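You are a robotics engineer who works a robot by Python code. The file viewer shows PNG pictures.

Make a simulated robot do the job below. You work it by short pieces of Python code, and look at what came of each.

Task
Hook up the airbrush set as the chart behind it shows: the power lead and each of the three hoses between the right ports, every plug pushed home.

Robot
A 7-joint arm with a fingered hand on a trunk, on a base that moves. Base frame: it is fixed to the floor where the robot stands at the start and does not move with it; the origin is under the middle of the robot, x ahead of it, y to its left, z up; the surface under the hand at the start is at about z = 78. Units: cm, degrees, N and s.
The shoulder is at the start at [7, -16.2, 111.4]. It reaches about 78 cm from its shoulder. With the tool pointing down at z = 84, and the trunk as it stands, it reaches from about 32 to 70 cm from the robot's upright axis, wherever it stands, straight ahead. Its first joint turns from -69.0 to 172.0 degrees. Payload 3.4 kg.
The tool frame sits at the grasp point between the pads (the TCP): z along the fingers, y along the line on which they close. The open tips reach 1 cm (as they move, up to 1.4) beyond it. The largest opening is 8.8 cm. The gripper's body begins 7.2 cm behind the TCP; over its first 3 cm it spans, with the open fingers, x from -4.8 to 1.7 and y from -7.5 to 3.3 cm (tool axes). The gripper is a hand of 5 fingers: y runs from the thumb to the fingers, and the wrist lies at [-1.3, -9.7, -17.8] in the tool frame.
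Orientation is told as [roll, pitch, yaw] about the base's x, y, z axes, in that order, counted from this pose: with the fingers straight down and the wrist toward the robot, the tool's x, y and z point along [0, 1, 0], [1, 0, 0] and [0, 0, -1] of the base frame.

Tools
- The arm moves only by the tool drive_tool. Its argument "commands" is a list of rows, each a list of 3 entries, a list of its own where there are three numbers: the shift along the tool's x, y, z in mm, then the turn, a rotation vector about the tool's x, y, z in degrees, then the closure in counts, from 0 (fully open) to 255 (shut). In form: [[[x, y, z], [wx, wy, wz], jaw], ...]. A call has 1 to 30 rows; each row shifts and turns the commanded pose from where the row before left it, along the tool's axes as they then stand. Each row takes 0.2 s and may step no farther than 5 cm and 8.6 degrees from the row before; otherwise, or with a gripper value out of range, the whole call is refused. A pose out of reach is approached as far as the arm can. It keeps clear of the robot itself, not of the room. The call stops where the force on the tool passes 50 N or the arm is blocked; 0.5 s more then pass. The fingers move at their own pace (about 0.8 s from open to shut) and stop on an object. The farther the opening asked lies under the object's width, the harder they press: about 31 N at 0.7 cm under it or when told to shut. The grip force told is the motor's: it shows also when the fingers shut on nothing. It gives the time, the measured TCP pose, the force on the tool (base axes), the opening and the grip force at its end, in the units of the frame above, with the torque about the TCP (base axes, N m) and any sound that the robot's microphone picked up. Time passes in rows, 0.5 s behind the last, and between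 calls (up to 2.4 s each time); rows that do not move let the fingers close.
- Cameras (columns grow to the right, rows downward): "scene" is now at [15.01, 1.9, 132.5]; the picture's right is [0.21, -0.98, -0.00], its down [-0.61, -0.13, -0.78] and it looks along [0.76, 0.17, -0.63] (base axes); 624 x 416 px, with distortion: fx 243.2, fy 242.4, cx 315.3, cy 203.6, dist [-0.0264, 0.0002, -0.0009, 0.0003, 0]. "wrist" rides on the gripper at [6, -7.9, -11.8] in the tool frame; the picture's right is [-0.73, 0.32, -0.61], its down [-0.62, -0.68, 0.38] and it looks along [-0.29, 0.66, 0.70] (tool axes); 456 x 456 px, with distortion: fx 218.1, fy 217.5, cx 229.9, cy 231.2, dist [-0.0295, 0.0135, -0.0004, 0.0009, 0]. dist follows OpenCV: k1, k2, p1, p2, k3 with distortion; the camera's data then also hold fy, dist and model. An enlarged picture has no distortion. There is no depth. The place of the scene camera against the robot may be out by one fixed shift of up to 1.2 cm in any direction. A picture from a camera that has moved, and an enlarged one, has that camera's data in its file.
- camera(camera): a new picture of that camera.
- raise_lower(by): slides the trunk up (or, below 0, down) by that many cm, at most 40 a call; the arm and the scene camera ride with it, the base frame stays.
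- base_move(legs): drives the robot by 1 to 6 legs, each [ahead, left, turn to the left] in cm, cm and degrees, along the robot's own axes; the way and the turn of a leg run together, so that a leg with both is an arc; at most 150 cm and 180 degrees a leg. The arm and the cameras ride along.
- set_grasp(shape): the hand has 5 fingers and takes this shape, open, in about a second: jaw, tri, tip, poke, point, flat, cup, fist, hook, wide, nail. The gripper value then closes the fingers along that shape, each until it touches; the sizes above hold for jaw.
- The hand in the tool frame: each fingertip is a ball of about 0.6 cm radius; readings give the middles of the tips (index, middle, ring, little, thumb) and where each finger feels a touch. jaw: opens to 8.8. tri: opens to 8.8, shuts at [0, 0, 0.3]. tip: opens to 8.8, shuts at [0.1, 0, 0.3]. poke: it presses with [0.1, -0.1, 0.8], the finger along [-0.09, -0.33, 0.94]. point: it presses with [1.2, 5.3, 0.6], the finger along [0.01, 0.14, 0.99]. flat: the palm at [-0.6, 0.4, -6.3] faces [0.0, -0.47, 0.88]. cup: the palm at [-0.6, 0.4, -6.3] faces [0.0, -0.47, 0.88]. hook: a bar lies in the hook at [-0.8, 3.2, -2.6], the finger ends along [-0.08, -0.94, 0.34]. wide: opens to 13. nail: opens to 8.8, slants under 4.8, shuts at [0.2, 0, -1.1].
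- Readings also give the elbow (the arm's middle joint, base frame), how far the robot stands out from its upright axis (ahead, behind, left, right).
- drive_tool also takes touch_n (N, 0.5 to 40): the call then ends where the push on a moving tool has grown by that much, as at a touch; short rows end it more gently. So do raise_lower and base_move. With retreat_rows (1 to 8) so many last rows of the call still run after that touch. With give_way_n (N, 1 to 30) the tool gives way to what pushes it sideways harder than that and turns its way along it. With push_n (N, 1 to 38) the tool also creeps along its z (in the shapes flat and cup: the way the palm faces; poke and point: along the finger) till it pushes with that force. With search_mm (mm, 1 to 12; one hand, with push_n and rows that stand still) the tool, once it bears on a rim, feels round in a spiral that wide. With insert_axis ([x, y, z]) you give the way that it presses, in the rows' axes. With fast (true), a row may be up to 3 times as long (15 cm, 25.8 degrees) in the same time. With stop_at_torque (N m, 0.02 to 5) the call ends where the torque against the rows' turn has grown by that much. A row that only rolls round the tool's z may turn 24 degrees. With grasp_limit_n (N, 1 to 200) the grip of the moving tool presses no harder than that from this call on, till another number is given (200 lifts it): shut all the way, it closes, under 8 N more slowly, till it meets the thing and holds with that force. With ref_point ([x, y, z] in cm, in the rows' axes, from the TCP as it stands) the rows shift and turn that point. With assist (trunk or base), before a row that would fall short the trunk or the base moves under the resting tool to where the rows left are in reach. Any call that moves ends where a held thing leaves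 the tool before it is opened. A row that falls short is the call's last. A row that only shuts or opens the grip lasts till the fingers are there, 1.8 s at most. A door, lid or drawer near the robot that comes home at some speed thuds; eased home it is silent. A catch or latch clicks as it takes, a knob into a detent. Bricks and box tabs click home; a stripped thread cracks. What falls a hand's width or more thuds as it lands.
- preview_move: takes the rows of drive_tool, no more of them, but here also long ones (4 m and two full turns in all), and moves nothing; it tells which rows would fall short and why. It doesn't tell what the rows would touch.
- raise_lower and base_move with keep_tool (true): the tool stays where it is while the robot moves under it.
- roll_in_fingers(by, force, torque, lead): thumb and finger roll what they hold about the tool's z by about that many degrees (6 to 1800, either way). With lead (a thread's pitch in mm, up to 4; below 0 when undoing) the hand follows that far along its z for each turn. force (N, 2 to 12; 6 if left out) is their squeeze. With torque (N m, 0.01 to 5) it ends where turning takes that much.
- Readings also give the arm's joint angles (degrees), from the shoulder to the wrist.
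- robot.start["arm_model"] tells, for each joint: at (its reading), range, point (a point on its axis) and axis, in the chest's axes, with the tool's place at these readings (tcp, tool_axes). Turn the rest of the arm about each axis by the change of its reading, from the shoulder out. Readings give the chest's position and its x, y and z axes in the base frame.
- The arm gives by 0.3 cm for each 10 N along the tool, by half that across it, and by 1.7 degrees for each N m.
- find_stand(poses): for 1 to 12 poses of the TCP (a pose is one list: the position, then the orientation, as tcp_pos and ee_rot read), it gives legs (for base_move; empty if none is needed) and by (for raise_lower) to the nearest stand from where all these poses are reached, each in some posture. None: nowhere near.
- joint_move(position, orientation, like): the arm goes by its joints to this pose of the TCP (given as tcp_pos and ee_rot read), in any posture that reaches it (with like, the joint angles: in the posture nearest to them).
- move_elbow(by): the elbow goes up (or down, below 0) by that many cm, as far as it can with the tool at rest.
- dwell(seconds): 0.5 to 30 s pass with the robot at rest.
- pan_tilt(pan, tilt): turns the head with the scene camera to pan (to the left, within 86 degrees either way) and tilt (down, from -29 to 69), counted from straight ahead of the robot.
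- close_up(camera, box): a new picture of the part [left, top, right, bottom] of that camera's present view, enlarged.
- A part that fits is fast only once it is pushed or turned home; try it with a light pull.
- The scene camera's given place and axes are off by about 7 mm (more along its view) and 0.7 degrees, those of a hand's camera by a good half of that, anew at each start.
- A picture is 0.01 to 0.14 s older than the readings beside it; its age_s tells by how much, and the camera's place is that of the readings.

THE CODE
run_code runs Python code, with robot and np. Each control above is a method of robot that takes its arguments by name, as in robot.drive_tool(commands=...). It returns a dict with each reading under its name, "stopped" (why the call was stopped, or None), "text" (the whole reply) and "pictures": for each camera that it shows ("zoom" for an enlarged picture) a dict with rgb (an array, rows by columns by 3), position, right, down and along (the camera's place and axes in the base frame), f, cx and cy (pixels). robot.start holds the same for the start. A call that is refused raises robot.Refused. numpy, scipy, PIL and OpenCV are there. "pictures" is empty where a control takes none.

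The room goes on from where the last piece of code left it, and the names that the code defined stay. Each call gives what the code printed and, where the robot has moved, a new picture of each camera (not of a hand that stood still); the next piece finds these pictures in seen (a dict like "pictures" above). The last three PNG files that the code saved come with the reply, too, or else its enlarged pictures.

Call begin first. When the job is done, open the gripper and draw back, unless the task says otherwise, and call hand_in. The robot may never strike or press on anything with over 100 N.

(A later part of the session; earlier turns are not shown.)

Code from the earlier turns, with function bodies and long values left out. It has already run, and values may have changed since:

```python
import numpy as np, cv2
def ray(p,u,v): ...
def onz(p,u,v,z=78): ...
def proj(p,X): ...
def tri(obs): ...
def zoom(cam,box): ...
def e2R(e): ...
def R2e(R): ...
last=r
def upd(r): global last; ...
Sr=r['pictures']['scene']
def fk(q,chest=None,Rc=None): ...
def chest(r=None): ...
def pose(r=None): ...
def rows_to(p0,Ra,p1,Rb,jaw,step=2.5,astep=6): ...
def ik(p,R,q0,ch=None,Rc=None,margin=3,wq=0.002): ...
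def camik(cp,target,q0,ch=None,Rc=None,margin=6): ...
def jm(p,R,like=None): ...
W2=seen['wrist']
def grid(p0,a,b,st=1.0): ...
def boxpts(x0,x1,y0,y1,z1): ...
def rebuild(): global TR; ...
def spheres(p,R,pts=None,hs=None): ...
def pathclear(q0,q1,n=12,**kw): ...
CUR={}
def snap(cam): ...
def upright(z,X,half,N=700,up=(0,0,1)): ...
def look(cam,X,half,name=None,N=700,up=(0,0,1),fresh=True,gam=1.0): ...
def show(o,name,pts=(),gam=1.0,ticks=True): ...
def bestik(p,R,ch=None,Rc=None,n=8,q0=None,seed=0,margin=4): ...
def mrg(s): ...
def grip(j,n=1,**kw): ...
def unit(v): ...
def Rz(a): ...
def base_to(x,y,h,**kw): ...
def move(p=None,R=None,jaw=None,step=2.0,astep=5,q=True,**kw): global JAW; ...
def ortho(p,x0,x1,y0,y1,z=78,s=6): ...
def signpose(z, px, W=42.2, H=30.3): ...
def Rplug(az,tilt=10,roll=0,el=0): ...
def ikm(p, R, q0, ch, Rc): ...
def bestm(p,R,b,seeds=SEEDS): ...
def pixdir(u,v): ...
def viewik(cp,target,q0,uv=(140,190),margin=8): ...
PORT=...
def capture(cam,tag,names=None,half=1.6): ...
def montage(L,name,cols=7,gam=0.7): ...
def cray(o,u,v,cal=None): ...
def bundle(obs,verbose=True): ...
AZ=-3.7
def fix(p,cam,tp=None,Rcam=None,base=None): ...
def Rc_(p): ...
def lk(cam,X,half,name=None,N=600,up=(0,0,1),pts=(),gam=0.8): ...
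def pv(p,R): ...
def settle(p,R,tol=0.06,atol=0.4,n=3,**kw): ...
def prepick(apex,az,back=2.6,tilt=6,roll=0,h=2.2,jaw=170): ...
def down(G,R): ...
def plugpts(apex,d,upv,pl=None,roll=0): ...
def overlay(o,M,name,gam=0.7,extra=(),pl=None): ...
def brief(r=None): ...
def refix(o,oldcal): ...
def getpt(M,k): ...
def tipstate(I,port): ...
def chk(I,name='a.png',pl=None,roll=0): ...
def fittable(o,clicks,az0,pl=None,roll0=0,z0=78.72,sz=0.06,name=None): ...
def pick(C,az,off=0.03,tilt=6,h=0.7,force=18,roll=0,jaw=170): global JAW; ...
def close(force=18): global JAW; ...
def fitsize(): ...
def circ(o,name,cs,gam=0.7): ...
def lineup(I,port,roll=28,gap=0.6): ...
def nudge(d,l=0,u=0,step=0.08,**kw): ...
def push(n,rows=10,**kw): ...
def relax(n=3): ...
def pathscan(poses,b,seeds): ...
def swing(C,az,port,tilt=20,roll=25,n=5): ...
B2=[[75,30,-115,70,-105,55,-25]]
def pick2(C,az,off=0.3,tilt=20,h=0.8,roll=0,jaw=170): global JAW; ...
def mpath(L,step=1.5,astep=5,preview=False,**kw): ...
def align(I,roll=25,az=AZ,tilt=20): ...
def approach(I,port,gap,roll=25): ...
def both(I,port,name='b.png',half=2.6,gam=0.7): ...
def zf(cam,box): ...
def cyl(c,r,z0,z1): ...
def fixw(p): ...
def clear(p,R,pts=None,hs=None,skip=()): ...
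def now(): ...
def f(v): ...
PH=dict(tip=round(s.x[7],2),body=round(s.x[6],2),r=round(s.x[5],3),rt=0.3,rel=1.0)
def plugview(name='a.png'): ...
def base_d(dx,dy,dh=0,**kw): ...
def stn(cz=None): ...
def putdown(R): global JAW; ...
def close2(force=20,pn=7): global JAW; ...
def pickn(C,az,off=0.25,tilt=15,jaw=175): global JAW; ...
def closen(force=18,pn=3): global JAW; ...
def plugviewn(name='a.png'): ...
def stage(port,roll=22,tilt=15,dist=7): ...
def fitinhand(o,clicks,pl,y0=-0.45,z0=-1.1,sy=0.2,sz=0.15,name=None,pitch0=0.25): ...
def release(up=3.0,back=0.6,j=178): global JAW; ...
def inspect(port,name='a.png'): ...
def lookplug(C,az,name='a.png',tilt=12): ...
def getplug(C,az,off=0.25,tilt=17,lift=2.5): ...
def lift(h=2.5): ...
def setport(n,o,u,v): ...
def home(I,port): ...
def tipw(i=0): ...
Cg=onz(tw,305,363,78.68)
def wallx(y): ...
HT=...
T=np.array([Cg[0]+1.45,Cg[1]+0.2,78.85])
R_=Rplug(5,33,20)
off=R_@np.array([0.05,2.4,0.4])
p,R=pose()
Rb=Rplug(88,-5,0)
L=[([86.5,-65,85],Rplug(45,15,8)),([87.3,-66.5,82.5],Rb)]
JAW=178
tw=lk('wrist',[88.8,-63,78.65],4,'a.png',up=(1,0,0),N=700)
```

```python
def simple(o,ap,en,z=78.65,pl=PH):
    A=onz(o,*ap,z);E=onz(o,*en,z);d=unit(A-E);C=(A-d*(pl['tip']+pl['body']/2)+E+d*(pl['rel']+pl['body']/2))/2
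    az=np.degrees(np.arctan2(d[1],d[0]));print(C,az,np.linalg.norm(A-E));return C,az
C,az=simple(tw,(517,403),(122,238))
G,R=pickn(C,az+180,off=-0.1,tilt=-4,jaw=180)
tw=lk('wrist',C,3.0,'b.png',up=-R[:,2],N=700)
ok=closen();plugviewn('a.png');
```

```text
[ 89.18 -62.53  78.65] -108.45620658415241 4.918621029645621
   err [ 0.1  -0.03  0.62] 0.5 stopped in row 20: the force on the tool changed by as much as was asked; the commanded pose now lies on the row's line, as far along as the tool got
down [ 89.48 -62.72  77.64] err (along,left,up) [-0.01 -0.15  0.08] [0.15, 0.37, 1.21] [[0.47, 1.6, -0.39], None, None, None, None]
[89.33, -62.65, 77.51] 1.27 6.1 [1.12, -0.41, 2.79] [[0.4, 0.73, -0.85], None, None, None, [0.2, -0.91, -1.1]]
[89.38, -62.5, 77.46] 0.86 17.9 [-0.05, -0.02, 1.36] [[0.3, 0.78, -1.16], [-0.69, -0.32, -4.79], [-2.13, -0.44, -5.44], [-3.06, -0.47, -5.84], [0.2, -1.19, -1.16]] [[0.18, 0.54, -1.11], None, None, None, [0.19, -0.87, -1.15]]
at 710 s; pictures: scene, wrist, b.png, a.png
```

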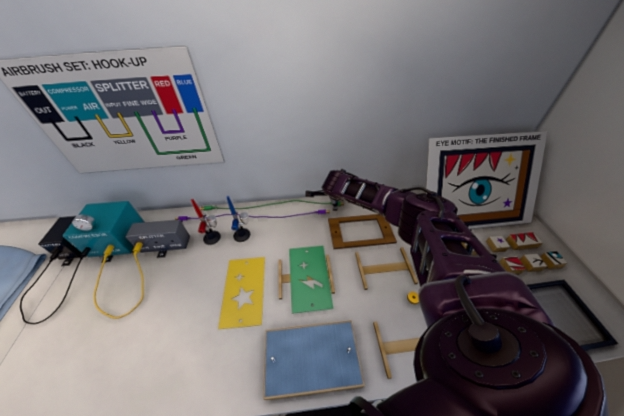

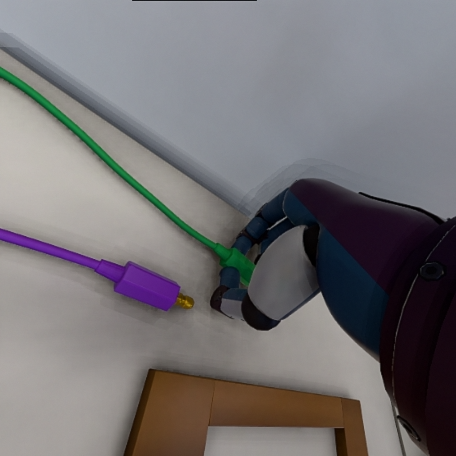

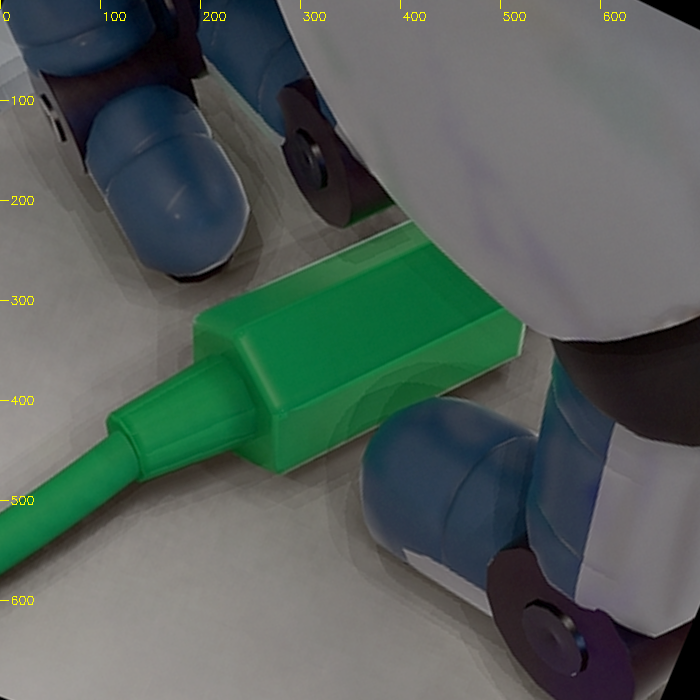

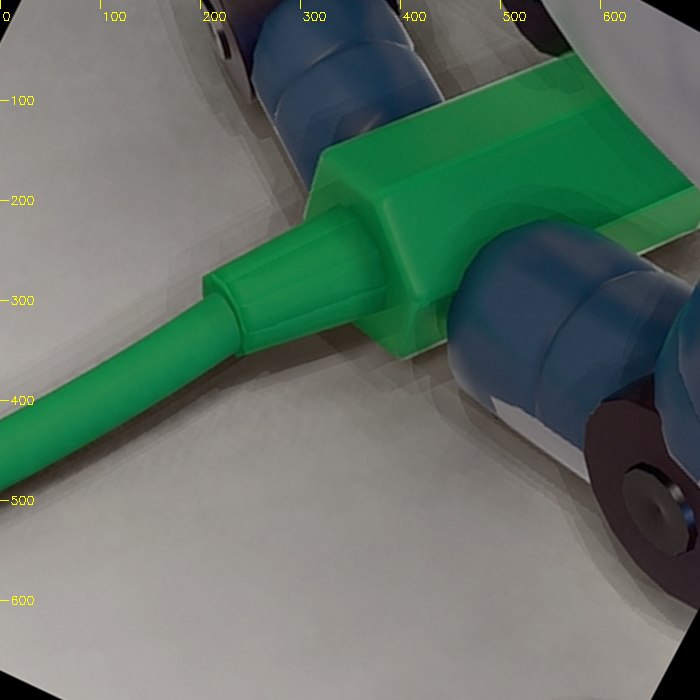

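```python
if lift():
    L=[([88,-60,90],Rplug(80,0,-8)),([87.5,-55,104],Rplug(85,0,-18))]
    mpath(L,preview=True);mpath(L,step=1.5,touch_n=4);now()
    r=upd(robot.pan_tilt(pan=-25,tilt=42))
    r=upd(robot.raise_lower(by=14,touch_n=5));brief()
```

```text
err [-0.09 -0.25 -0.15] 0.4 None
0.81 18.0 [[0.23, 0.45, -1.16], None, None, None, [0.27, -0.91, -1.07]]
every row is in reach

t 723.4 tcp [87.64, -55.07, 104.17] rot [-0.2, -18.1, -5.1] F [0.4, 0.2, -0.5] w 0.75 ff 17.8 stop None
   q [65.1, 62.8, -55.1, 102.5, 31.7, -79.7, 64.0] elb [58.15, -75.5, 111.97] base [18.88, -46.91, 25.7] chz 117.31
    touch : [[0.35, 0.55, -1.19], None, None, None, [0.18, -0.85, -1.12]]
clear {'eye': 9.8, 'wall': 5.1}
t 733.8 tcp [87.67, -55.11, 118.18] rot [-0.2, -18.2, -5.1] F [0.5, 0.7, -0.6] w 0.7 ff 18.4 stop None
   q [66.6, 63.1, -56.6, 102.3, 32.3, -79.6, 64.3] elb [57.8, -75.7, 126.19] base [18.88, -46.91, 25.7] chz 131.09
    touch : [[0.28, 0.52, -1.11], None, None, None, [0.17, -0.83, -1.12]]
at 734 s; pictures: scene, wrist
```

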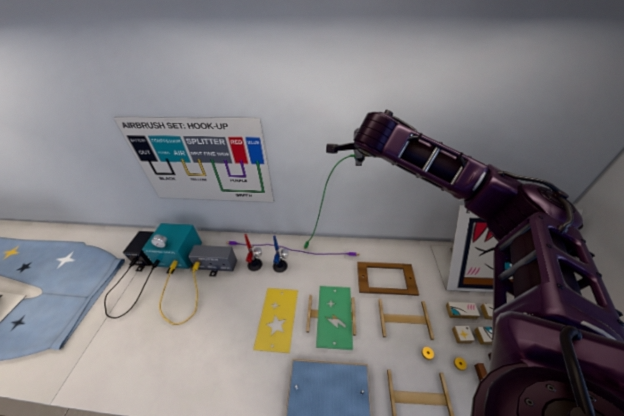

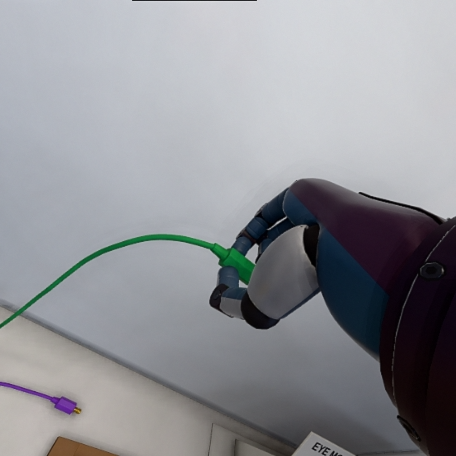

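```python
r=upd(robot.raise_lower(by=9,touch_n=5));brief();upd(robot.dwell(seconds=1.5))
sz=lk('scene',[87,-48,100],28,'a.png',N=700)
for R_ in (Rplug(85,0,-35),Rplug(85,10,-45),Rplug(100,10,-25),Rplug(110,20,-10)):
    print(bestm([76,-52,127],R_,stn(),[[66,80,-70,120,20,-60,70]]))
```

```text
t 740.1 tcp [87.57, -55.02, 127.06] rot [-0.2, -18.2, -5.1] F [0.6, -0.3, -0.3] w 0.72 ff 17.5 stop None
   q [66.2, 62.9, -56.4, 102.4, 32.0, -79.6, 64.5] elb [57.73, -75.55, 135.08] base [18.88, -46.91, 25.7] chz 140.29
    touch : [[0.34, 0.56, -1.21], None, None, None, [0.21, -0.82, -1.13]]
[]
[(2, array([ 13.,  56., -18., 138., -12., -79.,  72.]))]
[(12, array([ 95.,  84., -99., 132.,  28., -57.,  86.]))]
[(28, array([ 77.,  85., -75., 116.,  72., -45.,  50.]))]
at 744 s; pictures: scene, wrist, a.png
```

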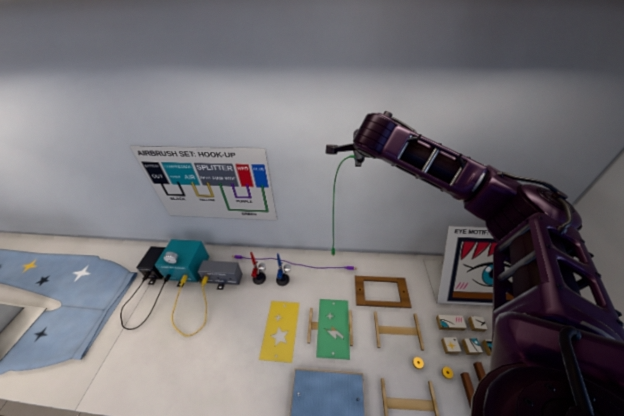

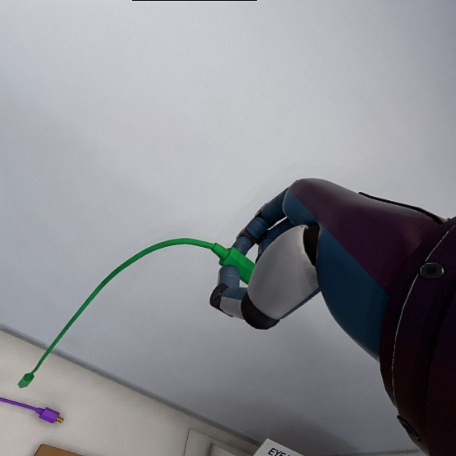

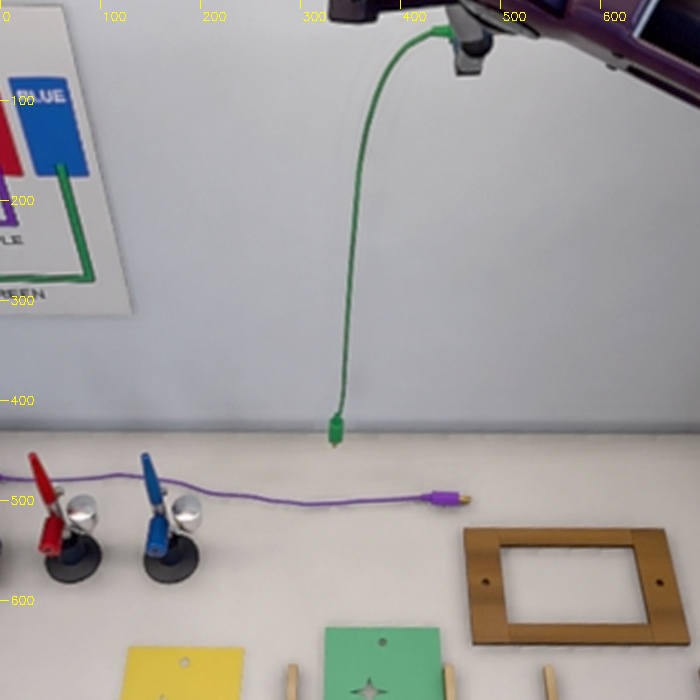

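```python
print('stool',onz(Sr,575,372,45),onz(Sr,575,372,65),onz(W2,413,172,0))
L=[([76,-52,127],Rplug(110,15,-12))]
mpath(L,preview=True);mpath(L,step=1.0,astep=3,touch_n=4);now()
```

```text
stool [-57.01 -86.05  45.  ] [-45.16 -72.31  65.  ] [-50.66 -88.02   0.  ]
every row is in reach

t 751.0 tcp [75.91, -52.01, 127.08] rot [15.3, -12.2, 20.1] F [0.4, -0.3, -0.7] w 0.73 ff 17.2 stop None
   q [56.9, 83.4, -51.5, 120.9, 63.5, -51.6, 53.4] elb [51.17, -83.25, 138.7] base [18.88, -46.92, 25.7] chz 140.29
    touch : [[0.35, 0.53, -1.2], None, None, None, [0.22, -0.76, -1.16]]
clear {}
at 751 s; pictures: scene, wrist
```

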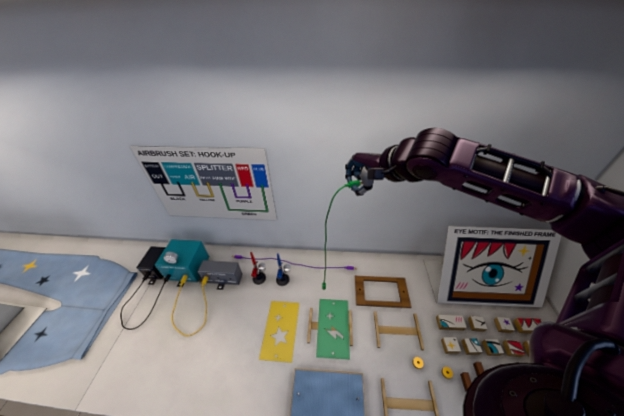

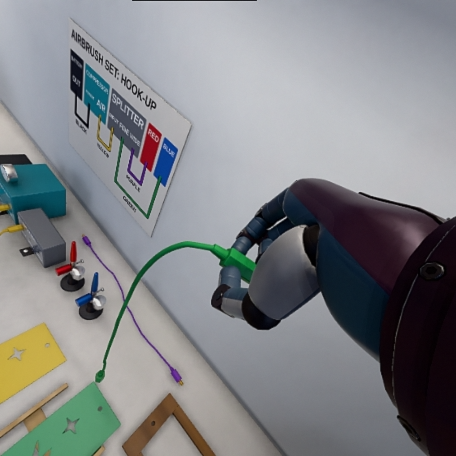

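```python
base_to(6,-43,25.7);upd(robot.dwell(seconds=1))
base_to(-1.5,2,25.7);upd(robot.dwell(seconds=2.5))
r=upd(robot.pan_tilt(pan=-30,tilt=50));Sx=fix(snap('scene'),'scene',Rcam=Rc_(CUR['scene']))
```

```text
t 753.9 tcp [63.14, -47.79, 126.98] rot [15.4, -12.0, 20.4] F [0.2, -0.1, -0.3] w 0.69 ff 17.8 stop None
   q [56.8, 83.3, -51.6, 120.8, 63.5, -51.5, 53.4] elb [38.02, -79.39, 138.58] base [6.07, -42.96, 25.9] chz 140.34
    touch : [[0.28, 0.61, -1.15], None, None, None, [0.3, -0.84, -1.09]]
t 759.1 tcp [54.85, -2.03, 126.93] rot [15.3, -12.0, 20.1] F [-0.4, -0.6, -0.1] w 0.77 ff 17.9 stop None
   q [56.8, 83.3, -51.6, 120.8, 63.5, -51.5, 53.4] elb [29.8, -33.2, 138.68] base [-2.22, 3.19, 25.9] chz 140.17
    touch : [[0.24, 0.52, -1.18], None, None, None, [0.21, -0.81, -1.23]]
at 764 s; pictures: scene, wrist
```

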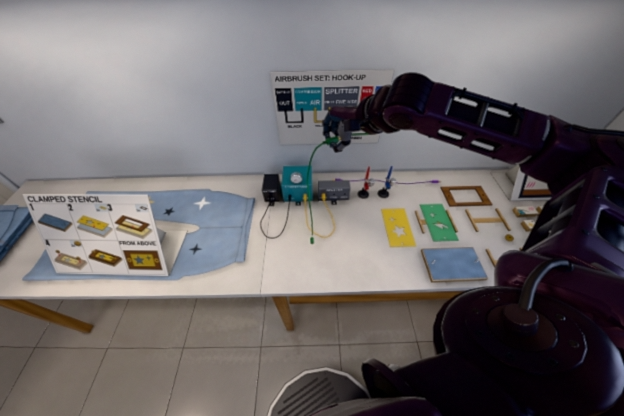

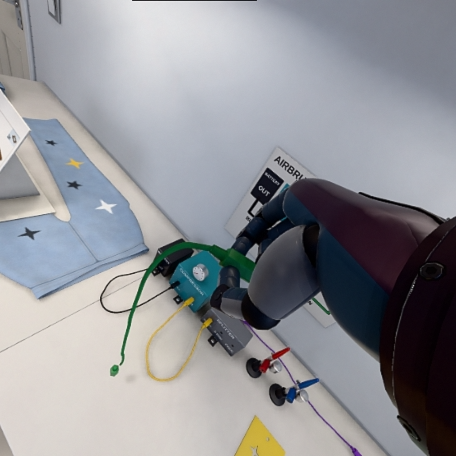

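```python
mpath([([54,1,127],Rplug(105,10,-12))],step=0.7,astep=2)
r=upd(robot.raise_lower(by=-7,touch_n=5))
L=[([54,-3,117],Rplug(100,8,-12)),([53.5,-11,112],Rplug(95,5,-10)),([53,-19,104],Rplug(92,0,-5))]
mpath(L,preview=True);mpath(L,step=1,touch_n=4)
r=upd(robot.raise_lower(by=-8,touch_n=5));brief()
```

```text
t 768.7 tcp [54.15, 1.07, 127.03] rot [10.0, -12.1, 15.1] F [0.5, -0.7, 0.5] w 0.78 ff 18.0 stop None
   q [60.1, 73.9, -51.5, 126.2, 50.6, -69.8, 65.2] elb [32.94, -30.17, 136.74] base [-2.22, 3.2, 25.9] chz 140.12
    touch : [[0.32, 0.46, -1.14], None, None, None, [0.2, -0.82, -1.2]]
every row is in reach

t 785.9 tcp [52.96, -18.81, 104.05] rot [0.2, -5.2, 2.0] F [-0.4, -0.5, -0.6] w 0.74 ff 18.2 stop None
   q [35.8, 95.4, -67.3, 117.0, 28.7, -41.6, 82.7] elb [25.57, -36.0, 134.4] base [-2.22, 3.2, 25.9] chz 133.53
    touch : [[0.28, 0.6, -1.12], None, None, None, [0.22, -0.8, -1.17]]
t 792.1 tcp [52.93, -18.96, 96.12] rot [0.2, -5.2, 2.0] F [0.8, 0.0, -0.3] w 0.78 ff 18.1 stop None
   q [40.4, 95.5, -71.0, 117.2, 29.8, -42.0, 81.5] elb [25.33, -36.14, 126.14] base [-2.22, 3.2, 25.9] chz 125.21
    touch : [[0.25, 0.46, -1.24], None, None, None, [0.3, -0.79, -1.16]]
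at 792 s; pictures: scene, wrist
```

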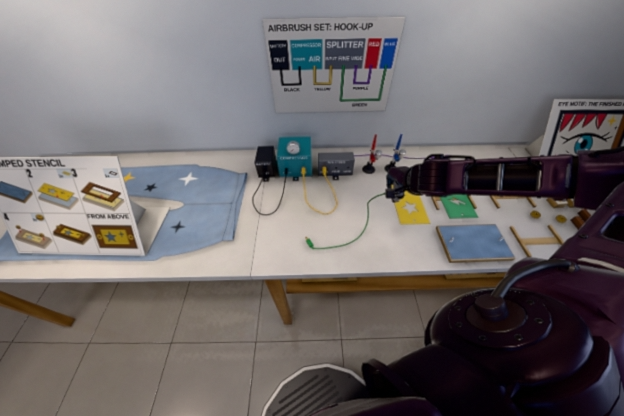

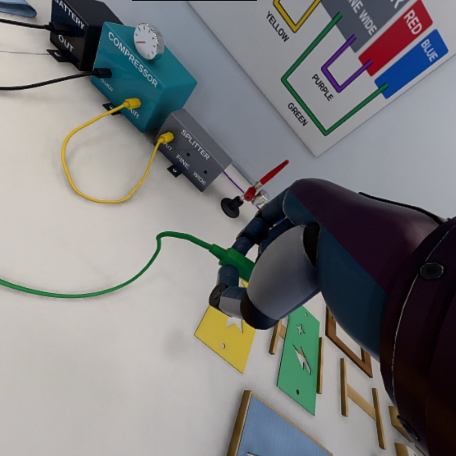

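```python
Rd=Rplug(118,-3,0)
L=[([54,-20.5,86],Rplug(105,-2,0)),([56,-19.5,80],Rd)]
mpath(L,preview=True);mpath(L,step=1,touch_n=4)
def putdownn(R):
    global JAW
    p,_=pose();move([p[0],p[1],77.0],R,step=0.12,touch_n=2.5,q=False)
    print('down at',pose()[0],last['stopped'] is not None)
    r=grip(212);r=grip(170);JAW=170
    p,R=pose();move(p+[0,0,4],R,step=0.6,q=False)
putdownn(Rd)
p,R=pose();move(p+[0,-3,14],R,step=2,q=False)
o=lk('scene',[54,-7,78.6],22,'a.png',up=(1,0,0),N=800)
```

```text
every row is in reach

t 799.9 tcp [55.98, -19.42, 80.05] rot [-3.3, 0.5, 27.8] F [-0.7, 0.1, -0.1] w 0.76 ff 18.8 stop None
   q [42.7, 73.8, -88.8, 78.2, 49.7, -9.4, 36.5] elb [30.92, -30.89, 117.12] base [-2.22, 3.2, 25.9] chz 125.21
    touch : [[0.31, 0.5, -1.15], None, None, None, [0.18, -0.88, -1.21]]
   err [-0.2   0.12  0.67] 0.2 stopped in row 22: the force on the tool changed by as much as was asked; the commanded pose now lies on the row's line, as far along as the tool got
down at [ 55.78 -19.3   77.67] True
at 812 s; pictures: scene, wrist, a.png
```

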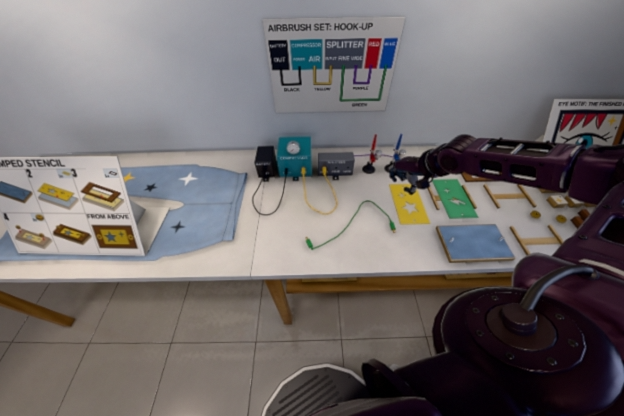

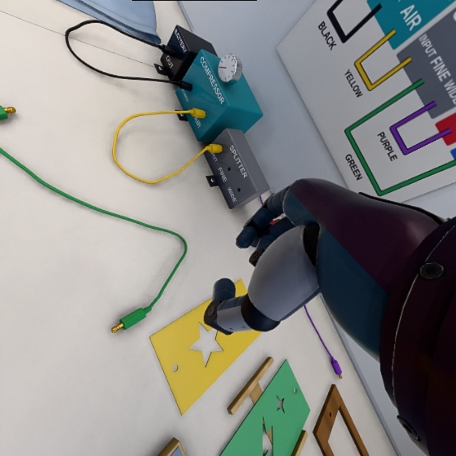

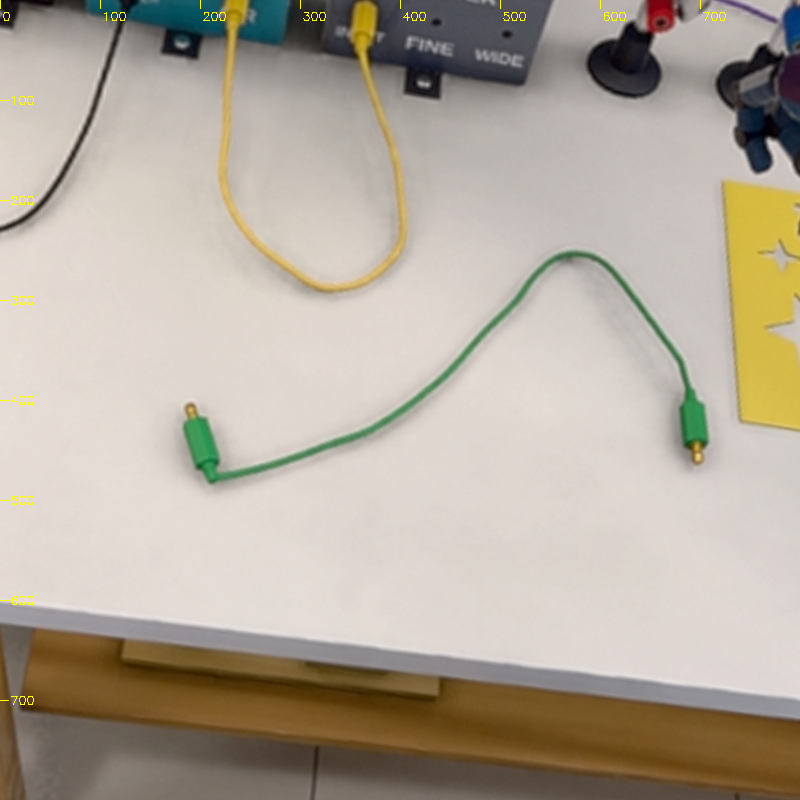

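```python
C1,az1=simple(o,(190,403),(213,482));C2,az2=simple(o,(698,464),(690,391))
def swingn(C,az,port,tilt=17,roll=30,n=4):
    P1,Ri=stage(port,roll,tilt);Pe=stage(port,roll,tilt,1.3)[0]
    L=[(np.array([C[0],C[1],77.6]),Rplug(az,tilt,0))]
    for a in np.linspace(0,1,n): L.append((np.array([C[0],C[1],81.5])*(1-a)+P1*a,Rplug(az+(AZ-az)*a,tilt,roll*a)))
    return L+[(Pe,Ri)]
B1=[[65,30,-110,60,70,-55,150]]
L=swingn(C1,az1,'FINE')
for bx,by,h in [(18.5,3,25),(15,3,25),(15,10,10),(15,15,0),(18,15,0),(18,8,0),(12,10,20),(15,-5,25),(15,0,10)]:
    for cz in (128,134):
      for B in (B1,B2):
        b=pathscan(L,(bx,by,h,cz),B)
        if b: print((bx,by,h,cz),b[0],b[1][0],b[1][-1])
```

```text
[50.1   3.53 78.65] 18.281791458841905 4.924623878331211
[ 54.03 -23.88  78.65] 179.03159283426143 4.843142137771435
(15, 3, 25, 134) 0 [  57.    9. -141.   84. -130.   81.   33.] [  55.   38. -103.   42. -105.   41.  -31.]
(15, -5, 25, 128) 0 [  69.   -4. -143.   87. -112.   81.   34.] [  68.   36. -114.   58. -107.   50.  -14.]
(15, -5, 25, 134) 0 [  56.   -3. -138.   70. -121.   81.   25.] [  57.   27. -105.   36. -105.   45.  -26.]
(15, 0, 10, 128) 0 [  69.  -11. -146.   87. -117.   81.   29.] [  68.   19. -113.   42. -101.   50.  -30.]
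at 812 s; pictures: none, as the robot has not moved
```

```python
Lp=[(np.array([C1[0],C1[1],77.6]),Rplug(az1,17,0)),(np.array([C1[0],C1[1],81]),Rplug(az1,17,0)),(np.array([51,-3,81.5]),Rplug(8,17,15)),(np.array([53,-10,82]),Rplug(AZ,17,30))]
for bx,by,h in [(-2.2,3.2,25.9),(-2,10,25),(3,10,25),(3,15,10),(-2,10,10)]:
  for cz in (125,131,136):
    b=pathscan(Lp,(bx,by,h,cz),B2)
    if b: print((bx,by,h,cz),b[0],b[1][0],b[1][-1])
for b in [(17,-2,25,131),(17,2,25,131),(17,5,25,131),(17,2,25,134)]: print(b,bestm(stage('FINE',30,17,1.3)[0],Rplug(AZ,17,30),b,B2))
```

```text
(-2.2, 3.2, 25.9, 125) 2 [  71.   25. -130.   81. -127.   78.    5.] [  71.   64. -115.   95. -125.   54.   -0.]
(-2.2, 3.2, 25.9, 131) 5 [  60.   20. -125.   65. -131.   73.    0.] [  61.   57. -112.   83. -127.   47.    1.]
(-2.2, 3.2, 25.9, 136) 10 [  51.   14. -121.   45. -133.   66.   -6.] [  54.   50. -112.   71. -126.   40.    0.]
(-2, 10, 25, 125) 1 [  71.   35. -130.   89. -135.   77.    5.] [  68.   71. -113.   93. -123.   49.  -10.]
(-2, 10, 25, 131) 6 [  61.   30. -127.   74. -137.   71.    3.] [  59.   64. -112.   81. -125.   40.   -7.]
(-2, 10, 25, 136) 12 [  52.   23. -124.   57. -138.   64.   -1.] [  52.   56. -112.   69. -123.   33.   -8.]
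(3, 10, 25, 125) 0 [  72.   33. -135.   99. -135.   81.   16.] [  65.   76. -113.  105. -133.   51.    0.]
(3, 10, 25, 131) 2 [  61.   30. -131.   84. -139.   76.   13.] [  56.   68. -112.   93. -137.   43.    5.]
(3, 10, 25, 136) 7 [  52.   25. -128.   69. -141.   70.   10.] [  49.   61. -112.   82. -138.   37.    8.]
(3, 15, 10, 125) 0 [  73.   25. -135.   94. -138.   79.    7.] [  70.   63. -114.   96. -127.   51.  -13.]
(3, 15, 10, 131) 4 [  62.   21. -132.   79. -142.   74.    4.] [  61.   56. -112.   84. -129.   44.  -12.]
(3, 15, 10, 136) 9 [  53.   17. -129.   63. -144.   67.    0.] [  55.   49. -112.   72. -129.   37.  -12.]
(-2, 10, 10, 125) 3 [  71.   16. -130.   78. -132.   76.   -3.] [  73.   51. -115.   85. -120.   52.  -15.]
(-2, 10, 10, 131) 7 [  60.   12. -127.   61. -136.   70.   -8.] [  64.   45. -112.   73. -121.   46.  -16.]
(-2, 10, 10, 136) 13 [  50.    5. -122.   39. -138.   61.  -15.] [  53.   39. -103.   59. -122.   42.  -23.]
(17, -2, 25, 131) [(34, array([  63.,   40., -112.,   60., -112.,   47.,  -12.]))]
(17, 2, 25, 131) [(35, array([  63.,   45., -112.,   62., -112.,   44.,  -15.]))]
(17, 5, 25, 131) [(35, array([  62.,   48., -112.,   62., -111.,   42.,  -18.]))]
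(17, 2, 25, 134) [(39, array([  56.,   40., -107.,   52., -111.,   42.,  -20.]))]
at 812 s; pictures: none, as the robot has not moved
```

```python
r=upd(robot.raise_lower(by=9))
q=np.array(last['joint angles']);P=np.array([C1[0]-1,C1[1]-1,92.]);Rp=Rplug(az1,17,8)
o_=bestm(P,Rp,stn(),[[65,30,-125,85,-135,70,5]]);s=o_[0][1];print(o_,pathclear(q,s,n=30))
print(np.array([fk(q+(s-q)*a,*chest())[0] for a in np.linspace(0,1,7)]))
jm(P,Rp,s)
tw=lookplug(C1,az1)
```

```text
[(5, array([  81.,   35., -130.,   99., -127.,   76.,    7.]))] {'table': 10.2}
[[ 55.82 -22.39 104.57]
 [ 60.25 -13.57 103.5 ]
 [ 57.6   -0.93 103.01]
 [ 48.36   7.91 100.09]
 [ 40.     8.19  94.61]
 [ 40.5    3.43  90.22]
 [ 49.51   2.43  91.93]]
t 818.2 tcp [49.11, 2.43, 91.97] rot [16.9, 8.0, -71.5] F [-0.5, 0.5, 0.0] w 2.89 ff 0.1 stop None
   q [83.6, 32.6, -134.7, 99.6, -124.8, 74.0, 10.0] elb [41.79, -10.27, 129.17] base [-2.22, 3.2, 25.9] chz 134.2
at 824 s; pictures: scene, wrist, a.png
```

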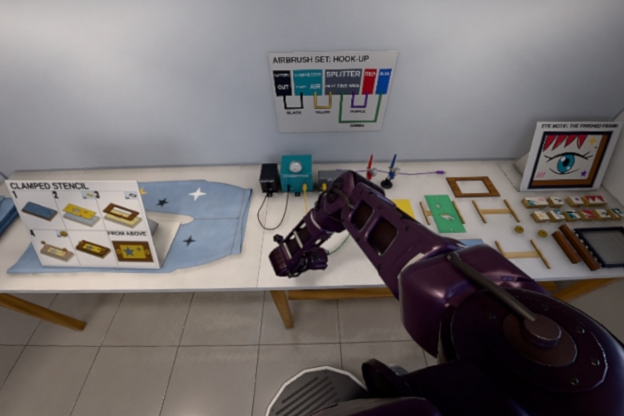

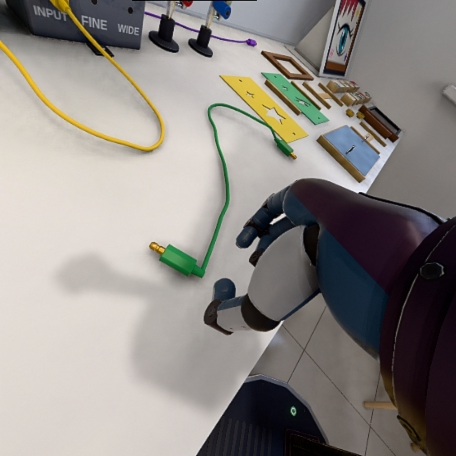

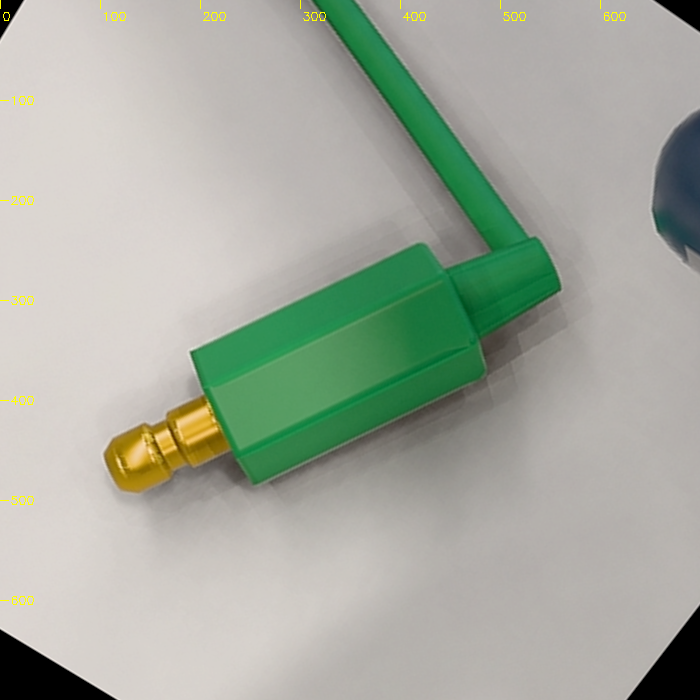

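```python
C,az=fittable(tw,dict(f2=(190,353),f1=(206,389),f0=(235,457),f5=(255,485),b2=(423,241),b1=(443,273),b0=(478,343),b5=(486,377),apex=(107,468)),18,pl=PH,roll0=30,z0=78.65)
def getplug(C,az,off=0.2,tilt=17):
    G,R=pickn(C,az,off=off,tilt=tilt)
    closen()
    t=[x for x in last.get('touch',[]) if x]
    ok=last['finger_force']>6.5 and len(t)==2 and max(x[2] for x in t)<-0.93 and last['grip_width']>0.5
    if ok: ok=lift()
    plugviewn('a.png');print('ok',ok);return ok
if getplug(C,az,off=0.1):
    L=[([51,-3,81.5],Rplug(8,17,15)),([52,-11,82],Rplug(AZ,17,30))]
    mpath(L,preview=True);mpath(L,step=1,astep=3,touch_n=5)
```

```text
centre [50.23  3.62 78.59] az,el,roll [18.57  0.17 29.36] res 1.5
   err [-0.06 -0.12  0.77] 0.4 stopped in row 18: the force on the tool changed by as much as was asked; the commanded pose now lies on the row's line, as far along as the tool got
down [50.34  3.29 77.64] err (along,left,up) [-0.12 -0.15  0.14] [-0.19, -0.14, 0.87] [None, [-0.94, 0.07, -1.98], None, None, None]
[50.45, 3.39, 77.51] 0.84 6.5 [0.42, 0.82, 4.22] [[0.3, 0.41, -1.14], None, None, None, [0.08, -1.15, -0.92]]
[50.45, 3.4, 77.51] 0.61 18.4 [-0.3, 1.25, 3.8] [[0.28, 0.6, -1.1], [-0.69, -0.17, -4.94], [-2.08, -0.32, -5.42], [-3.01, -0.38, -5.85], [0.16, -1.42, -1.18]] [[0.39, 0.32, -1.12], None, None, None, [0.22, -1.08, -0.95]]
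0.45 8.0 [[0.79, 0.21, -1.04], None, None, None, [0.33, -1.04, -0.96]]
ok True
every row is in reach

t 844.5 tcp [52.02, -10.95, 81.9] rot [17.3, 30.2, -93.5] F [-0.2, 0.2, 0.4] w 0.44 ff 7.9 stop None
   q [60.3, 53.8, -119.8, 79.6, -130.0, 40.1, 7.6] elb [36.72, -22.34, 122.87] base [-2.22, 3.2, 25.9] chz 134.24
    touch : [[0.81, 0.22, -1.0], None, None, None, [0.36, -1.15, -0.96]]
at 845 s; pictures: scene, wrist, a.png
```

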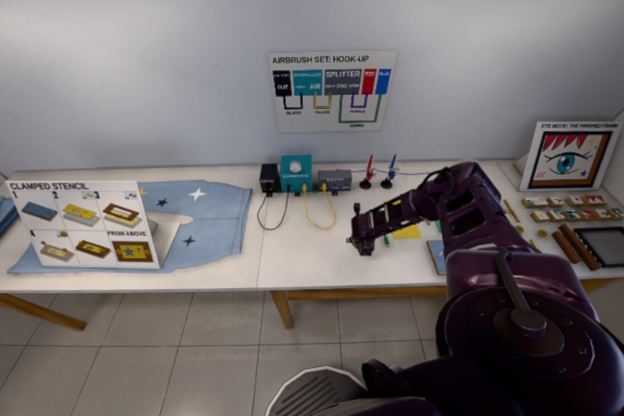

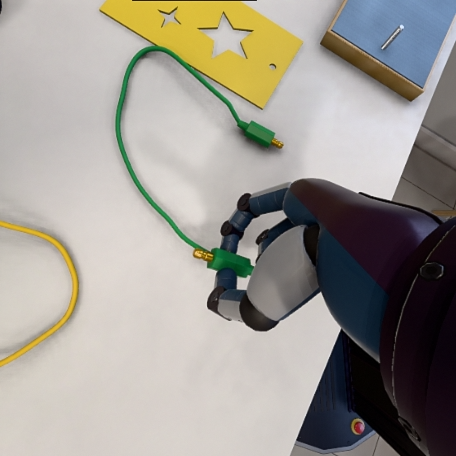

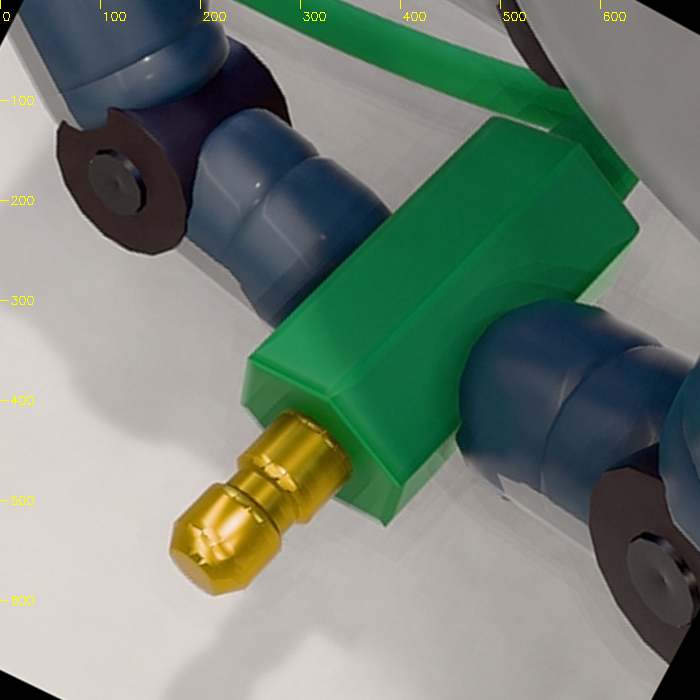

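```python
p,R=pose();move(p+[-1,0,9],R,step=1,q=False)
base_to(15,0,25.9)
o=lk('scene',[60,-15,78.6],20,'a.png',up=(1,0,0),N=700)
```

```text
t 849.1 tcp [67.91, -14.02, 90.81] rot [17.0, 30.3, -93.5] F [-0.7, -0.7, -0.1] w 0.44 ff 8.8 stop None
   q [72.8, 65.9, -119.8, 100.5, -128.9, 53.0, 5.5] elb [52.95, -30.01, 128.84] base [15.2, -0.48, 25.9] chz 134.32
    touch : [[0.31, 0.33, -0.98], None, None, None, [0.3, -1.05, -0.92]]
at 849 s; pictures: scene, wrist, a.png
```

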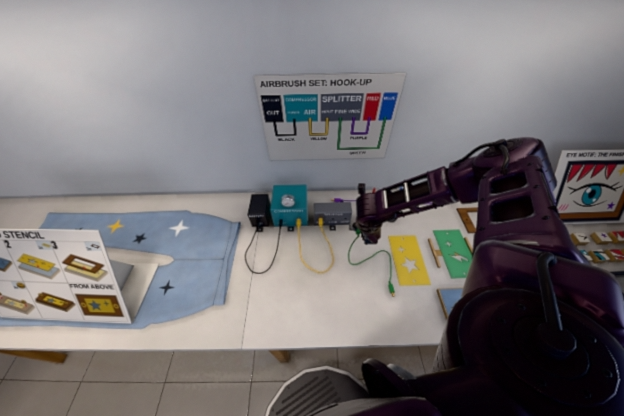

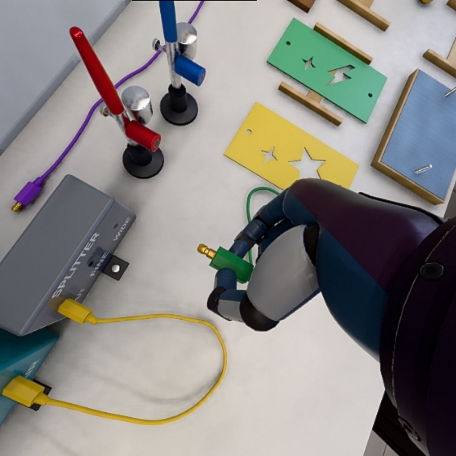

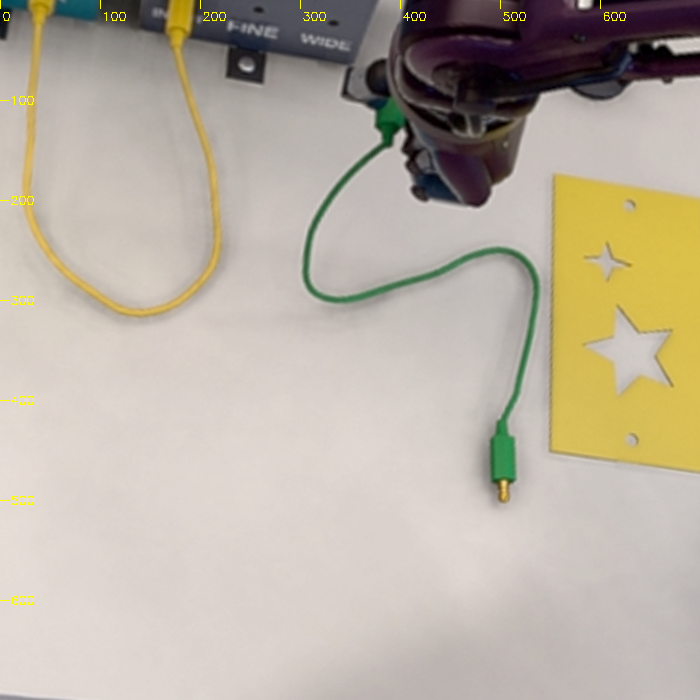

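```python
L=[stage('FINE',32,17)];mpath(L,preview=True);mpath(L,step=1,astep=3,touch_n=5)
upd(robot.dwell(seconds=0.7))
hw=plugviewn('a.png')
pv_=lk('wrist',PORT['FINE'],1.6,'b.png',N=400,pts=[PORT['FINE']])
```

```text
every row is in reach

t 854.7 tcp [73.11, -7.77, 81.45] rot [17.4, 31.8, -93.8] F [-0.6, 0.2, 1.0] w 0.46 ff 8.7 stop None
   q [60.0, 43.1, -116.0, 66.6, -119.4, 40.6, -0.6] elb [55.13, -20.16, 120.95] base [15.21, -0.48, 25.9] chz 134.24
    touch : [[0.58, 0.19, -1.04], None, None, None, [0.49, -1.16, -1.0]]
at 856 s; pictures: scene, wrist, a.png, b.png
```

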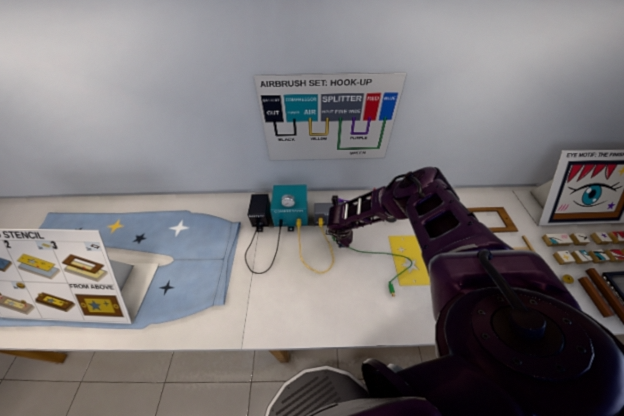

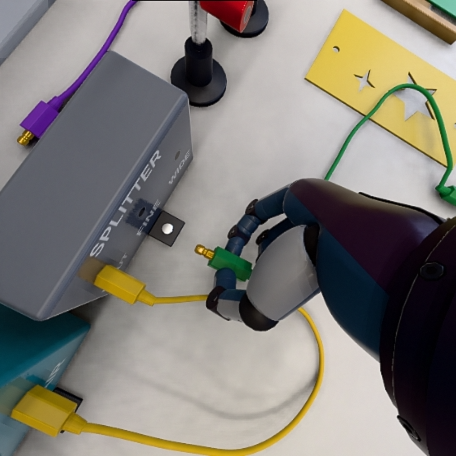

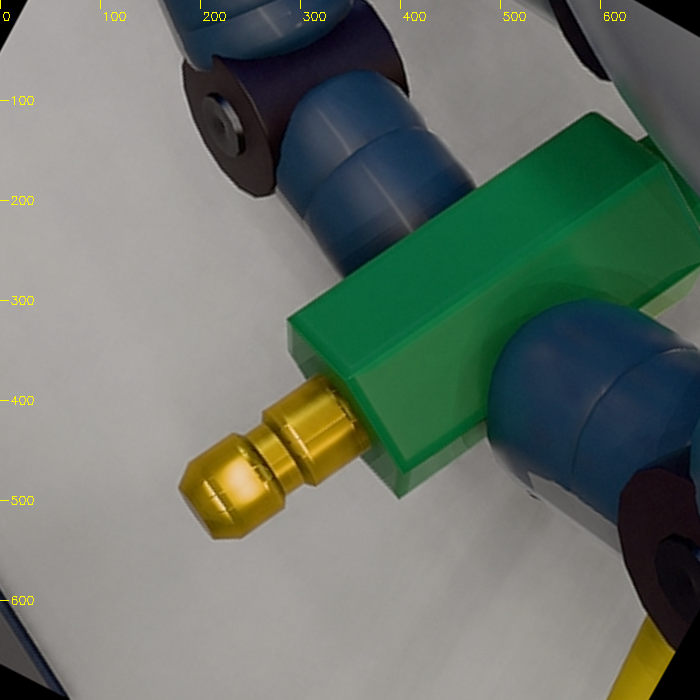

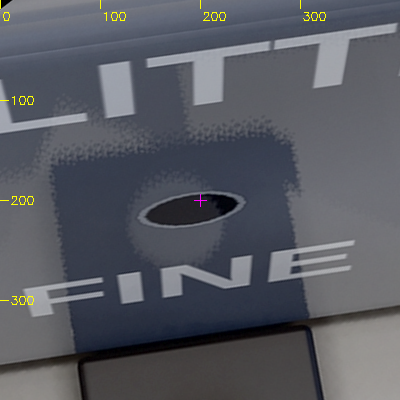

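```python
I=fitinhand(hw,dict(f2=(287,320),f3=(288,355),f1=(346,377),f0=(402,472),f5=(398,499),b2=(596,111),b1=(664,165),apex=(196,515)),PH,y0=-0.6,z0=-0.95,name='a.png')
setport('FINE',pv_,191,209)
approach(I,'FINE',1.0,roll=32);now()
bo=both(I,'FINE')
```

```text
F [ 1.33 -0.66 -0.66] grip from front 1.11 yaw,pitch [-5.52 12.21] roll 11.1 c [-0.55 -0.89] res 1.9
[-0.07  0.08  0.  ]
   err [-0.25 -0.24 -0.07] 0.4 None
tip depth,left,up [-1.32  0.06 -0.03] F [-0.06 -0.09 -0.23] w 0.43 touch [[0.29, 0.35, -1.04], [0.29, -1.01, -1.07]]
clear {'comp': 6.7, 'spl': 2.5, 'red': 7.9, 'gauge': 11.3, 'table': 1.7}
at 859 s; pictures: scene, wrist, a.png, b.png
```

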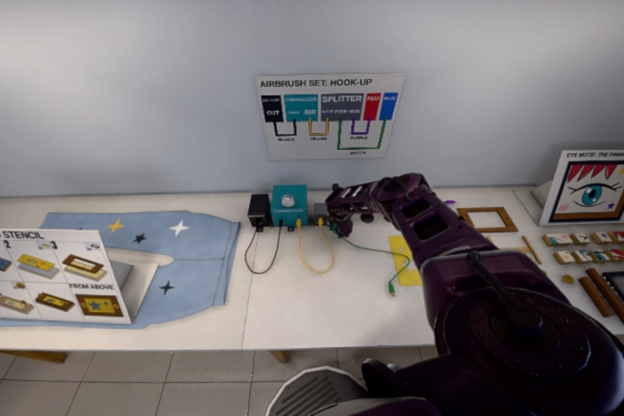

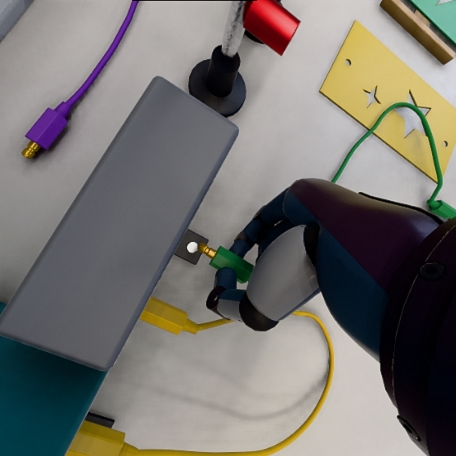

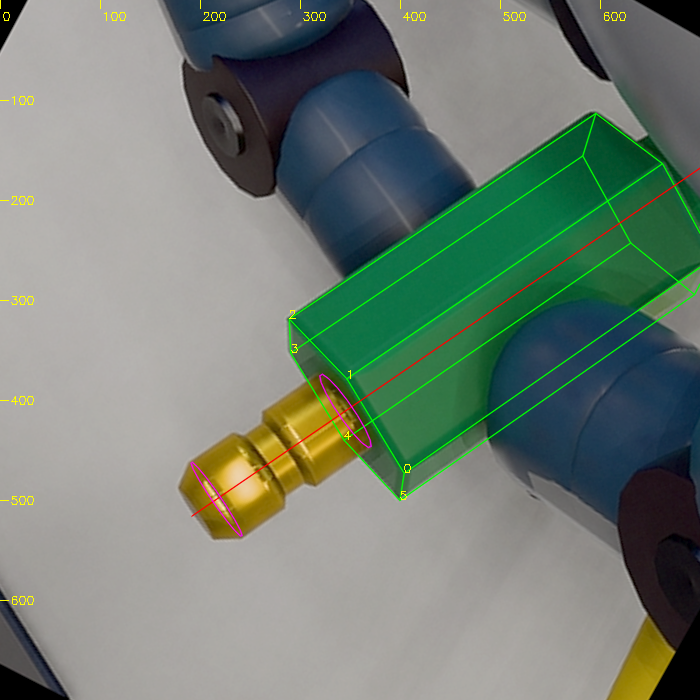

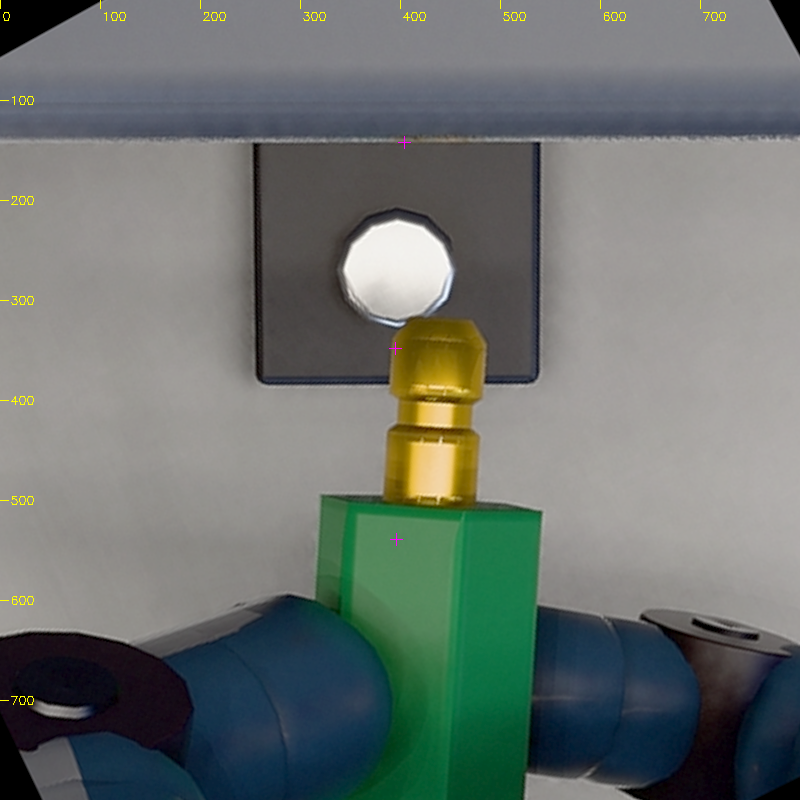

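```python
upd(robot.dwell(seconds=1.5));hw=plugviewn('a.png');print(last['fingertips'],last['touch'],last['finger_force'])
```

```text
[[0.29, 0.59, -1.0], [-0.69, -0.17, -4.94], [-2.08, -0.32, -5.42], [-3.01, -0.38, -5.85], [0.22, -1.4, -1.21]] [[0.26, 0.28, -1.03], None, None, None, [0.2, -0.99, -1.1]] 7.5
at 861 s; pictures: scene, wrist, a.png
```

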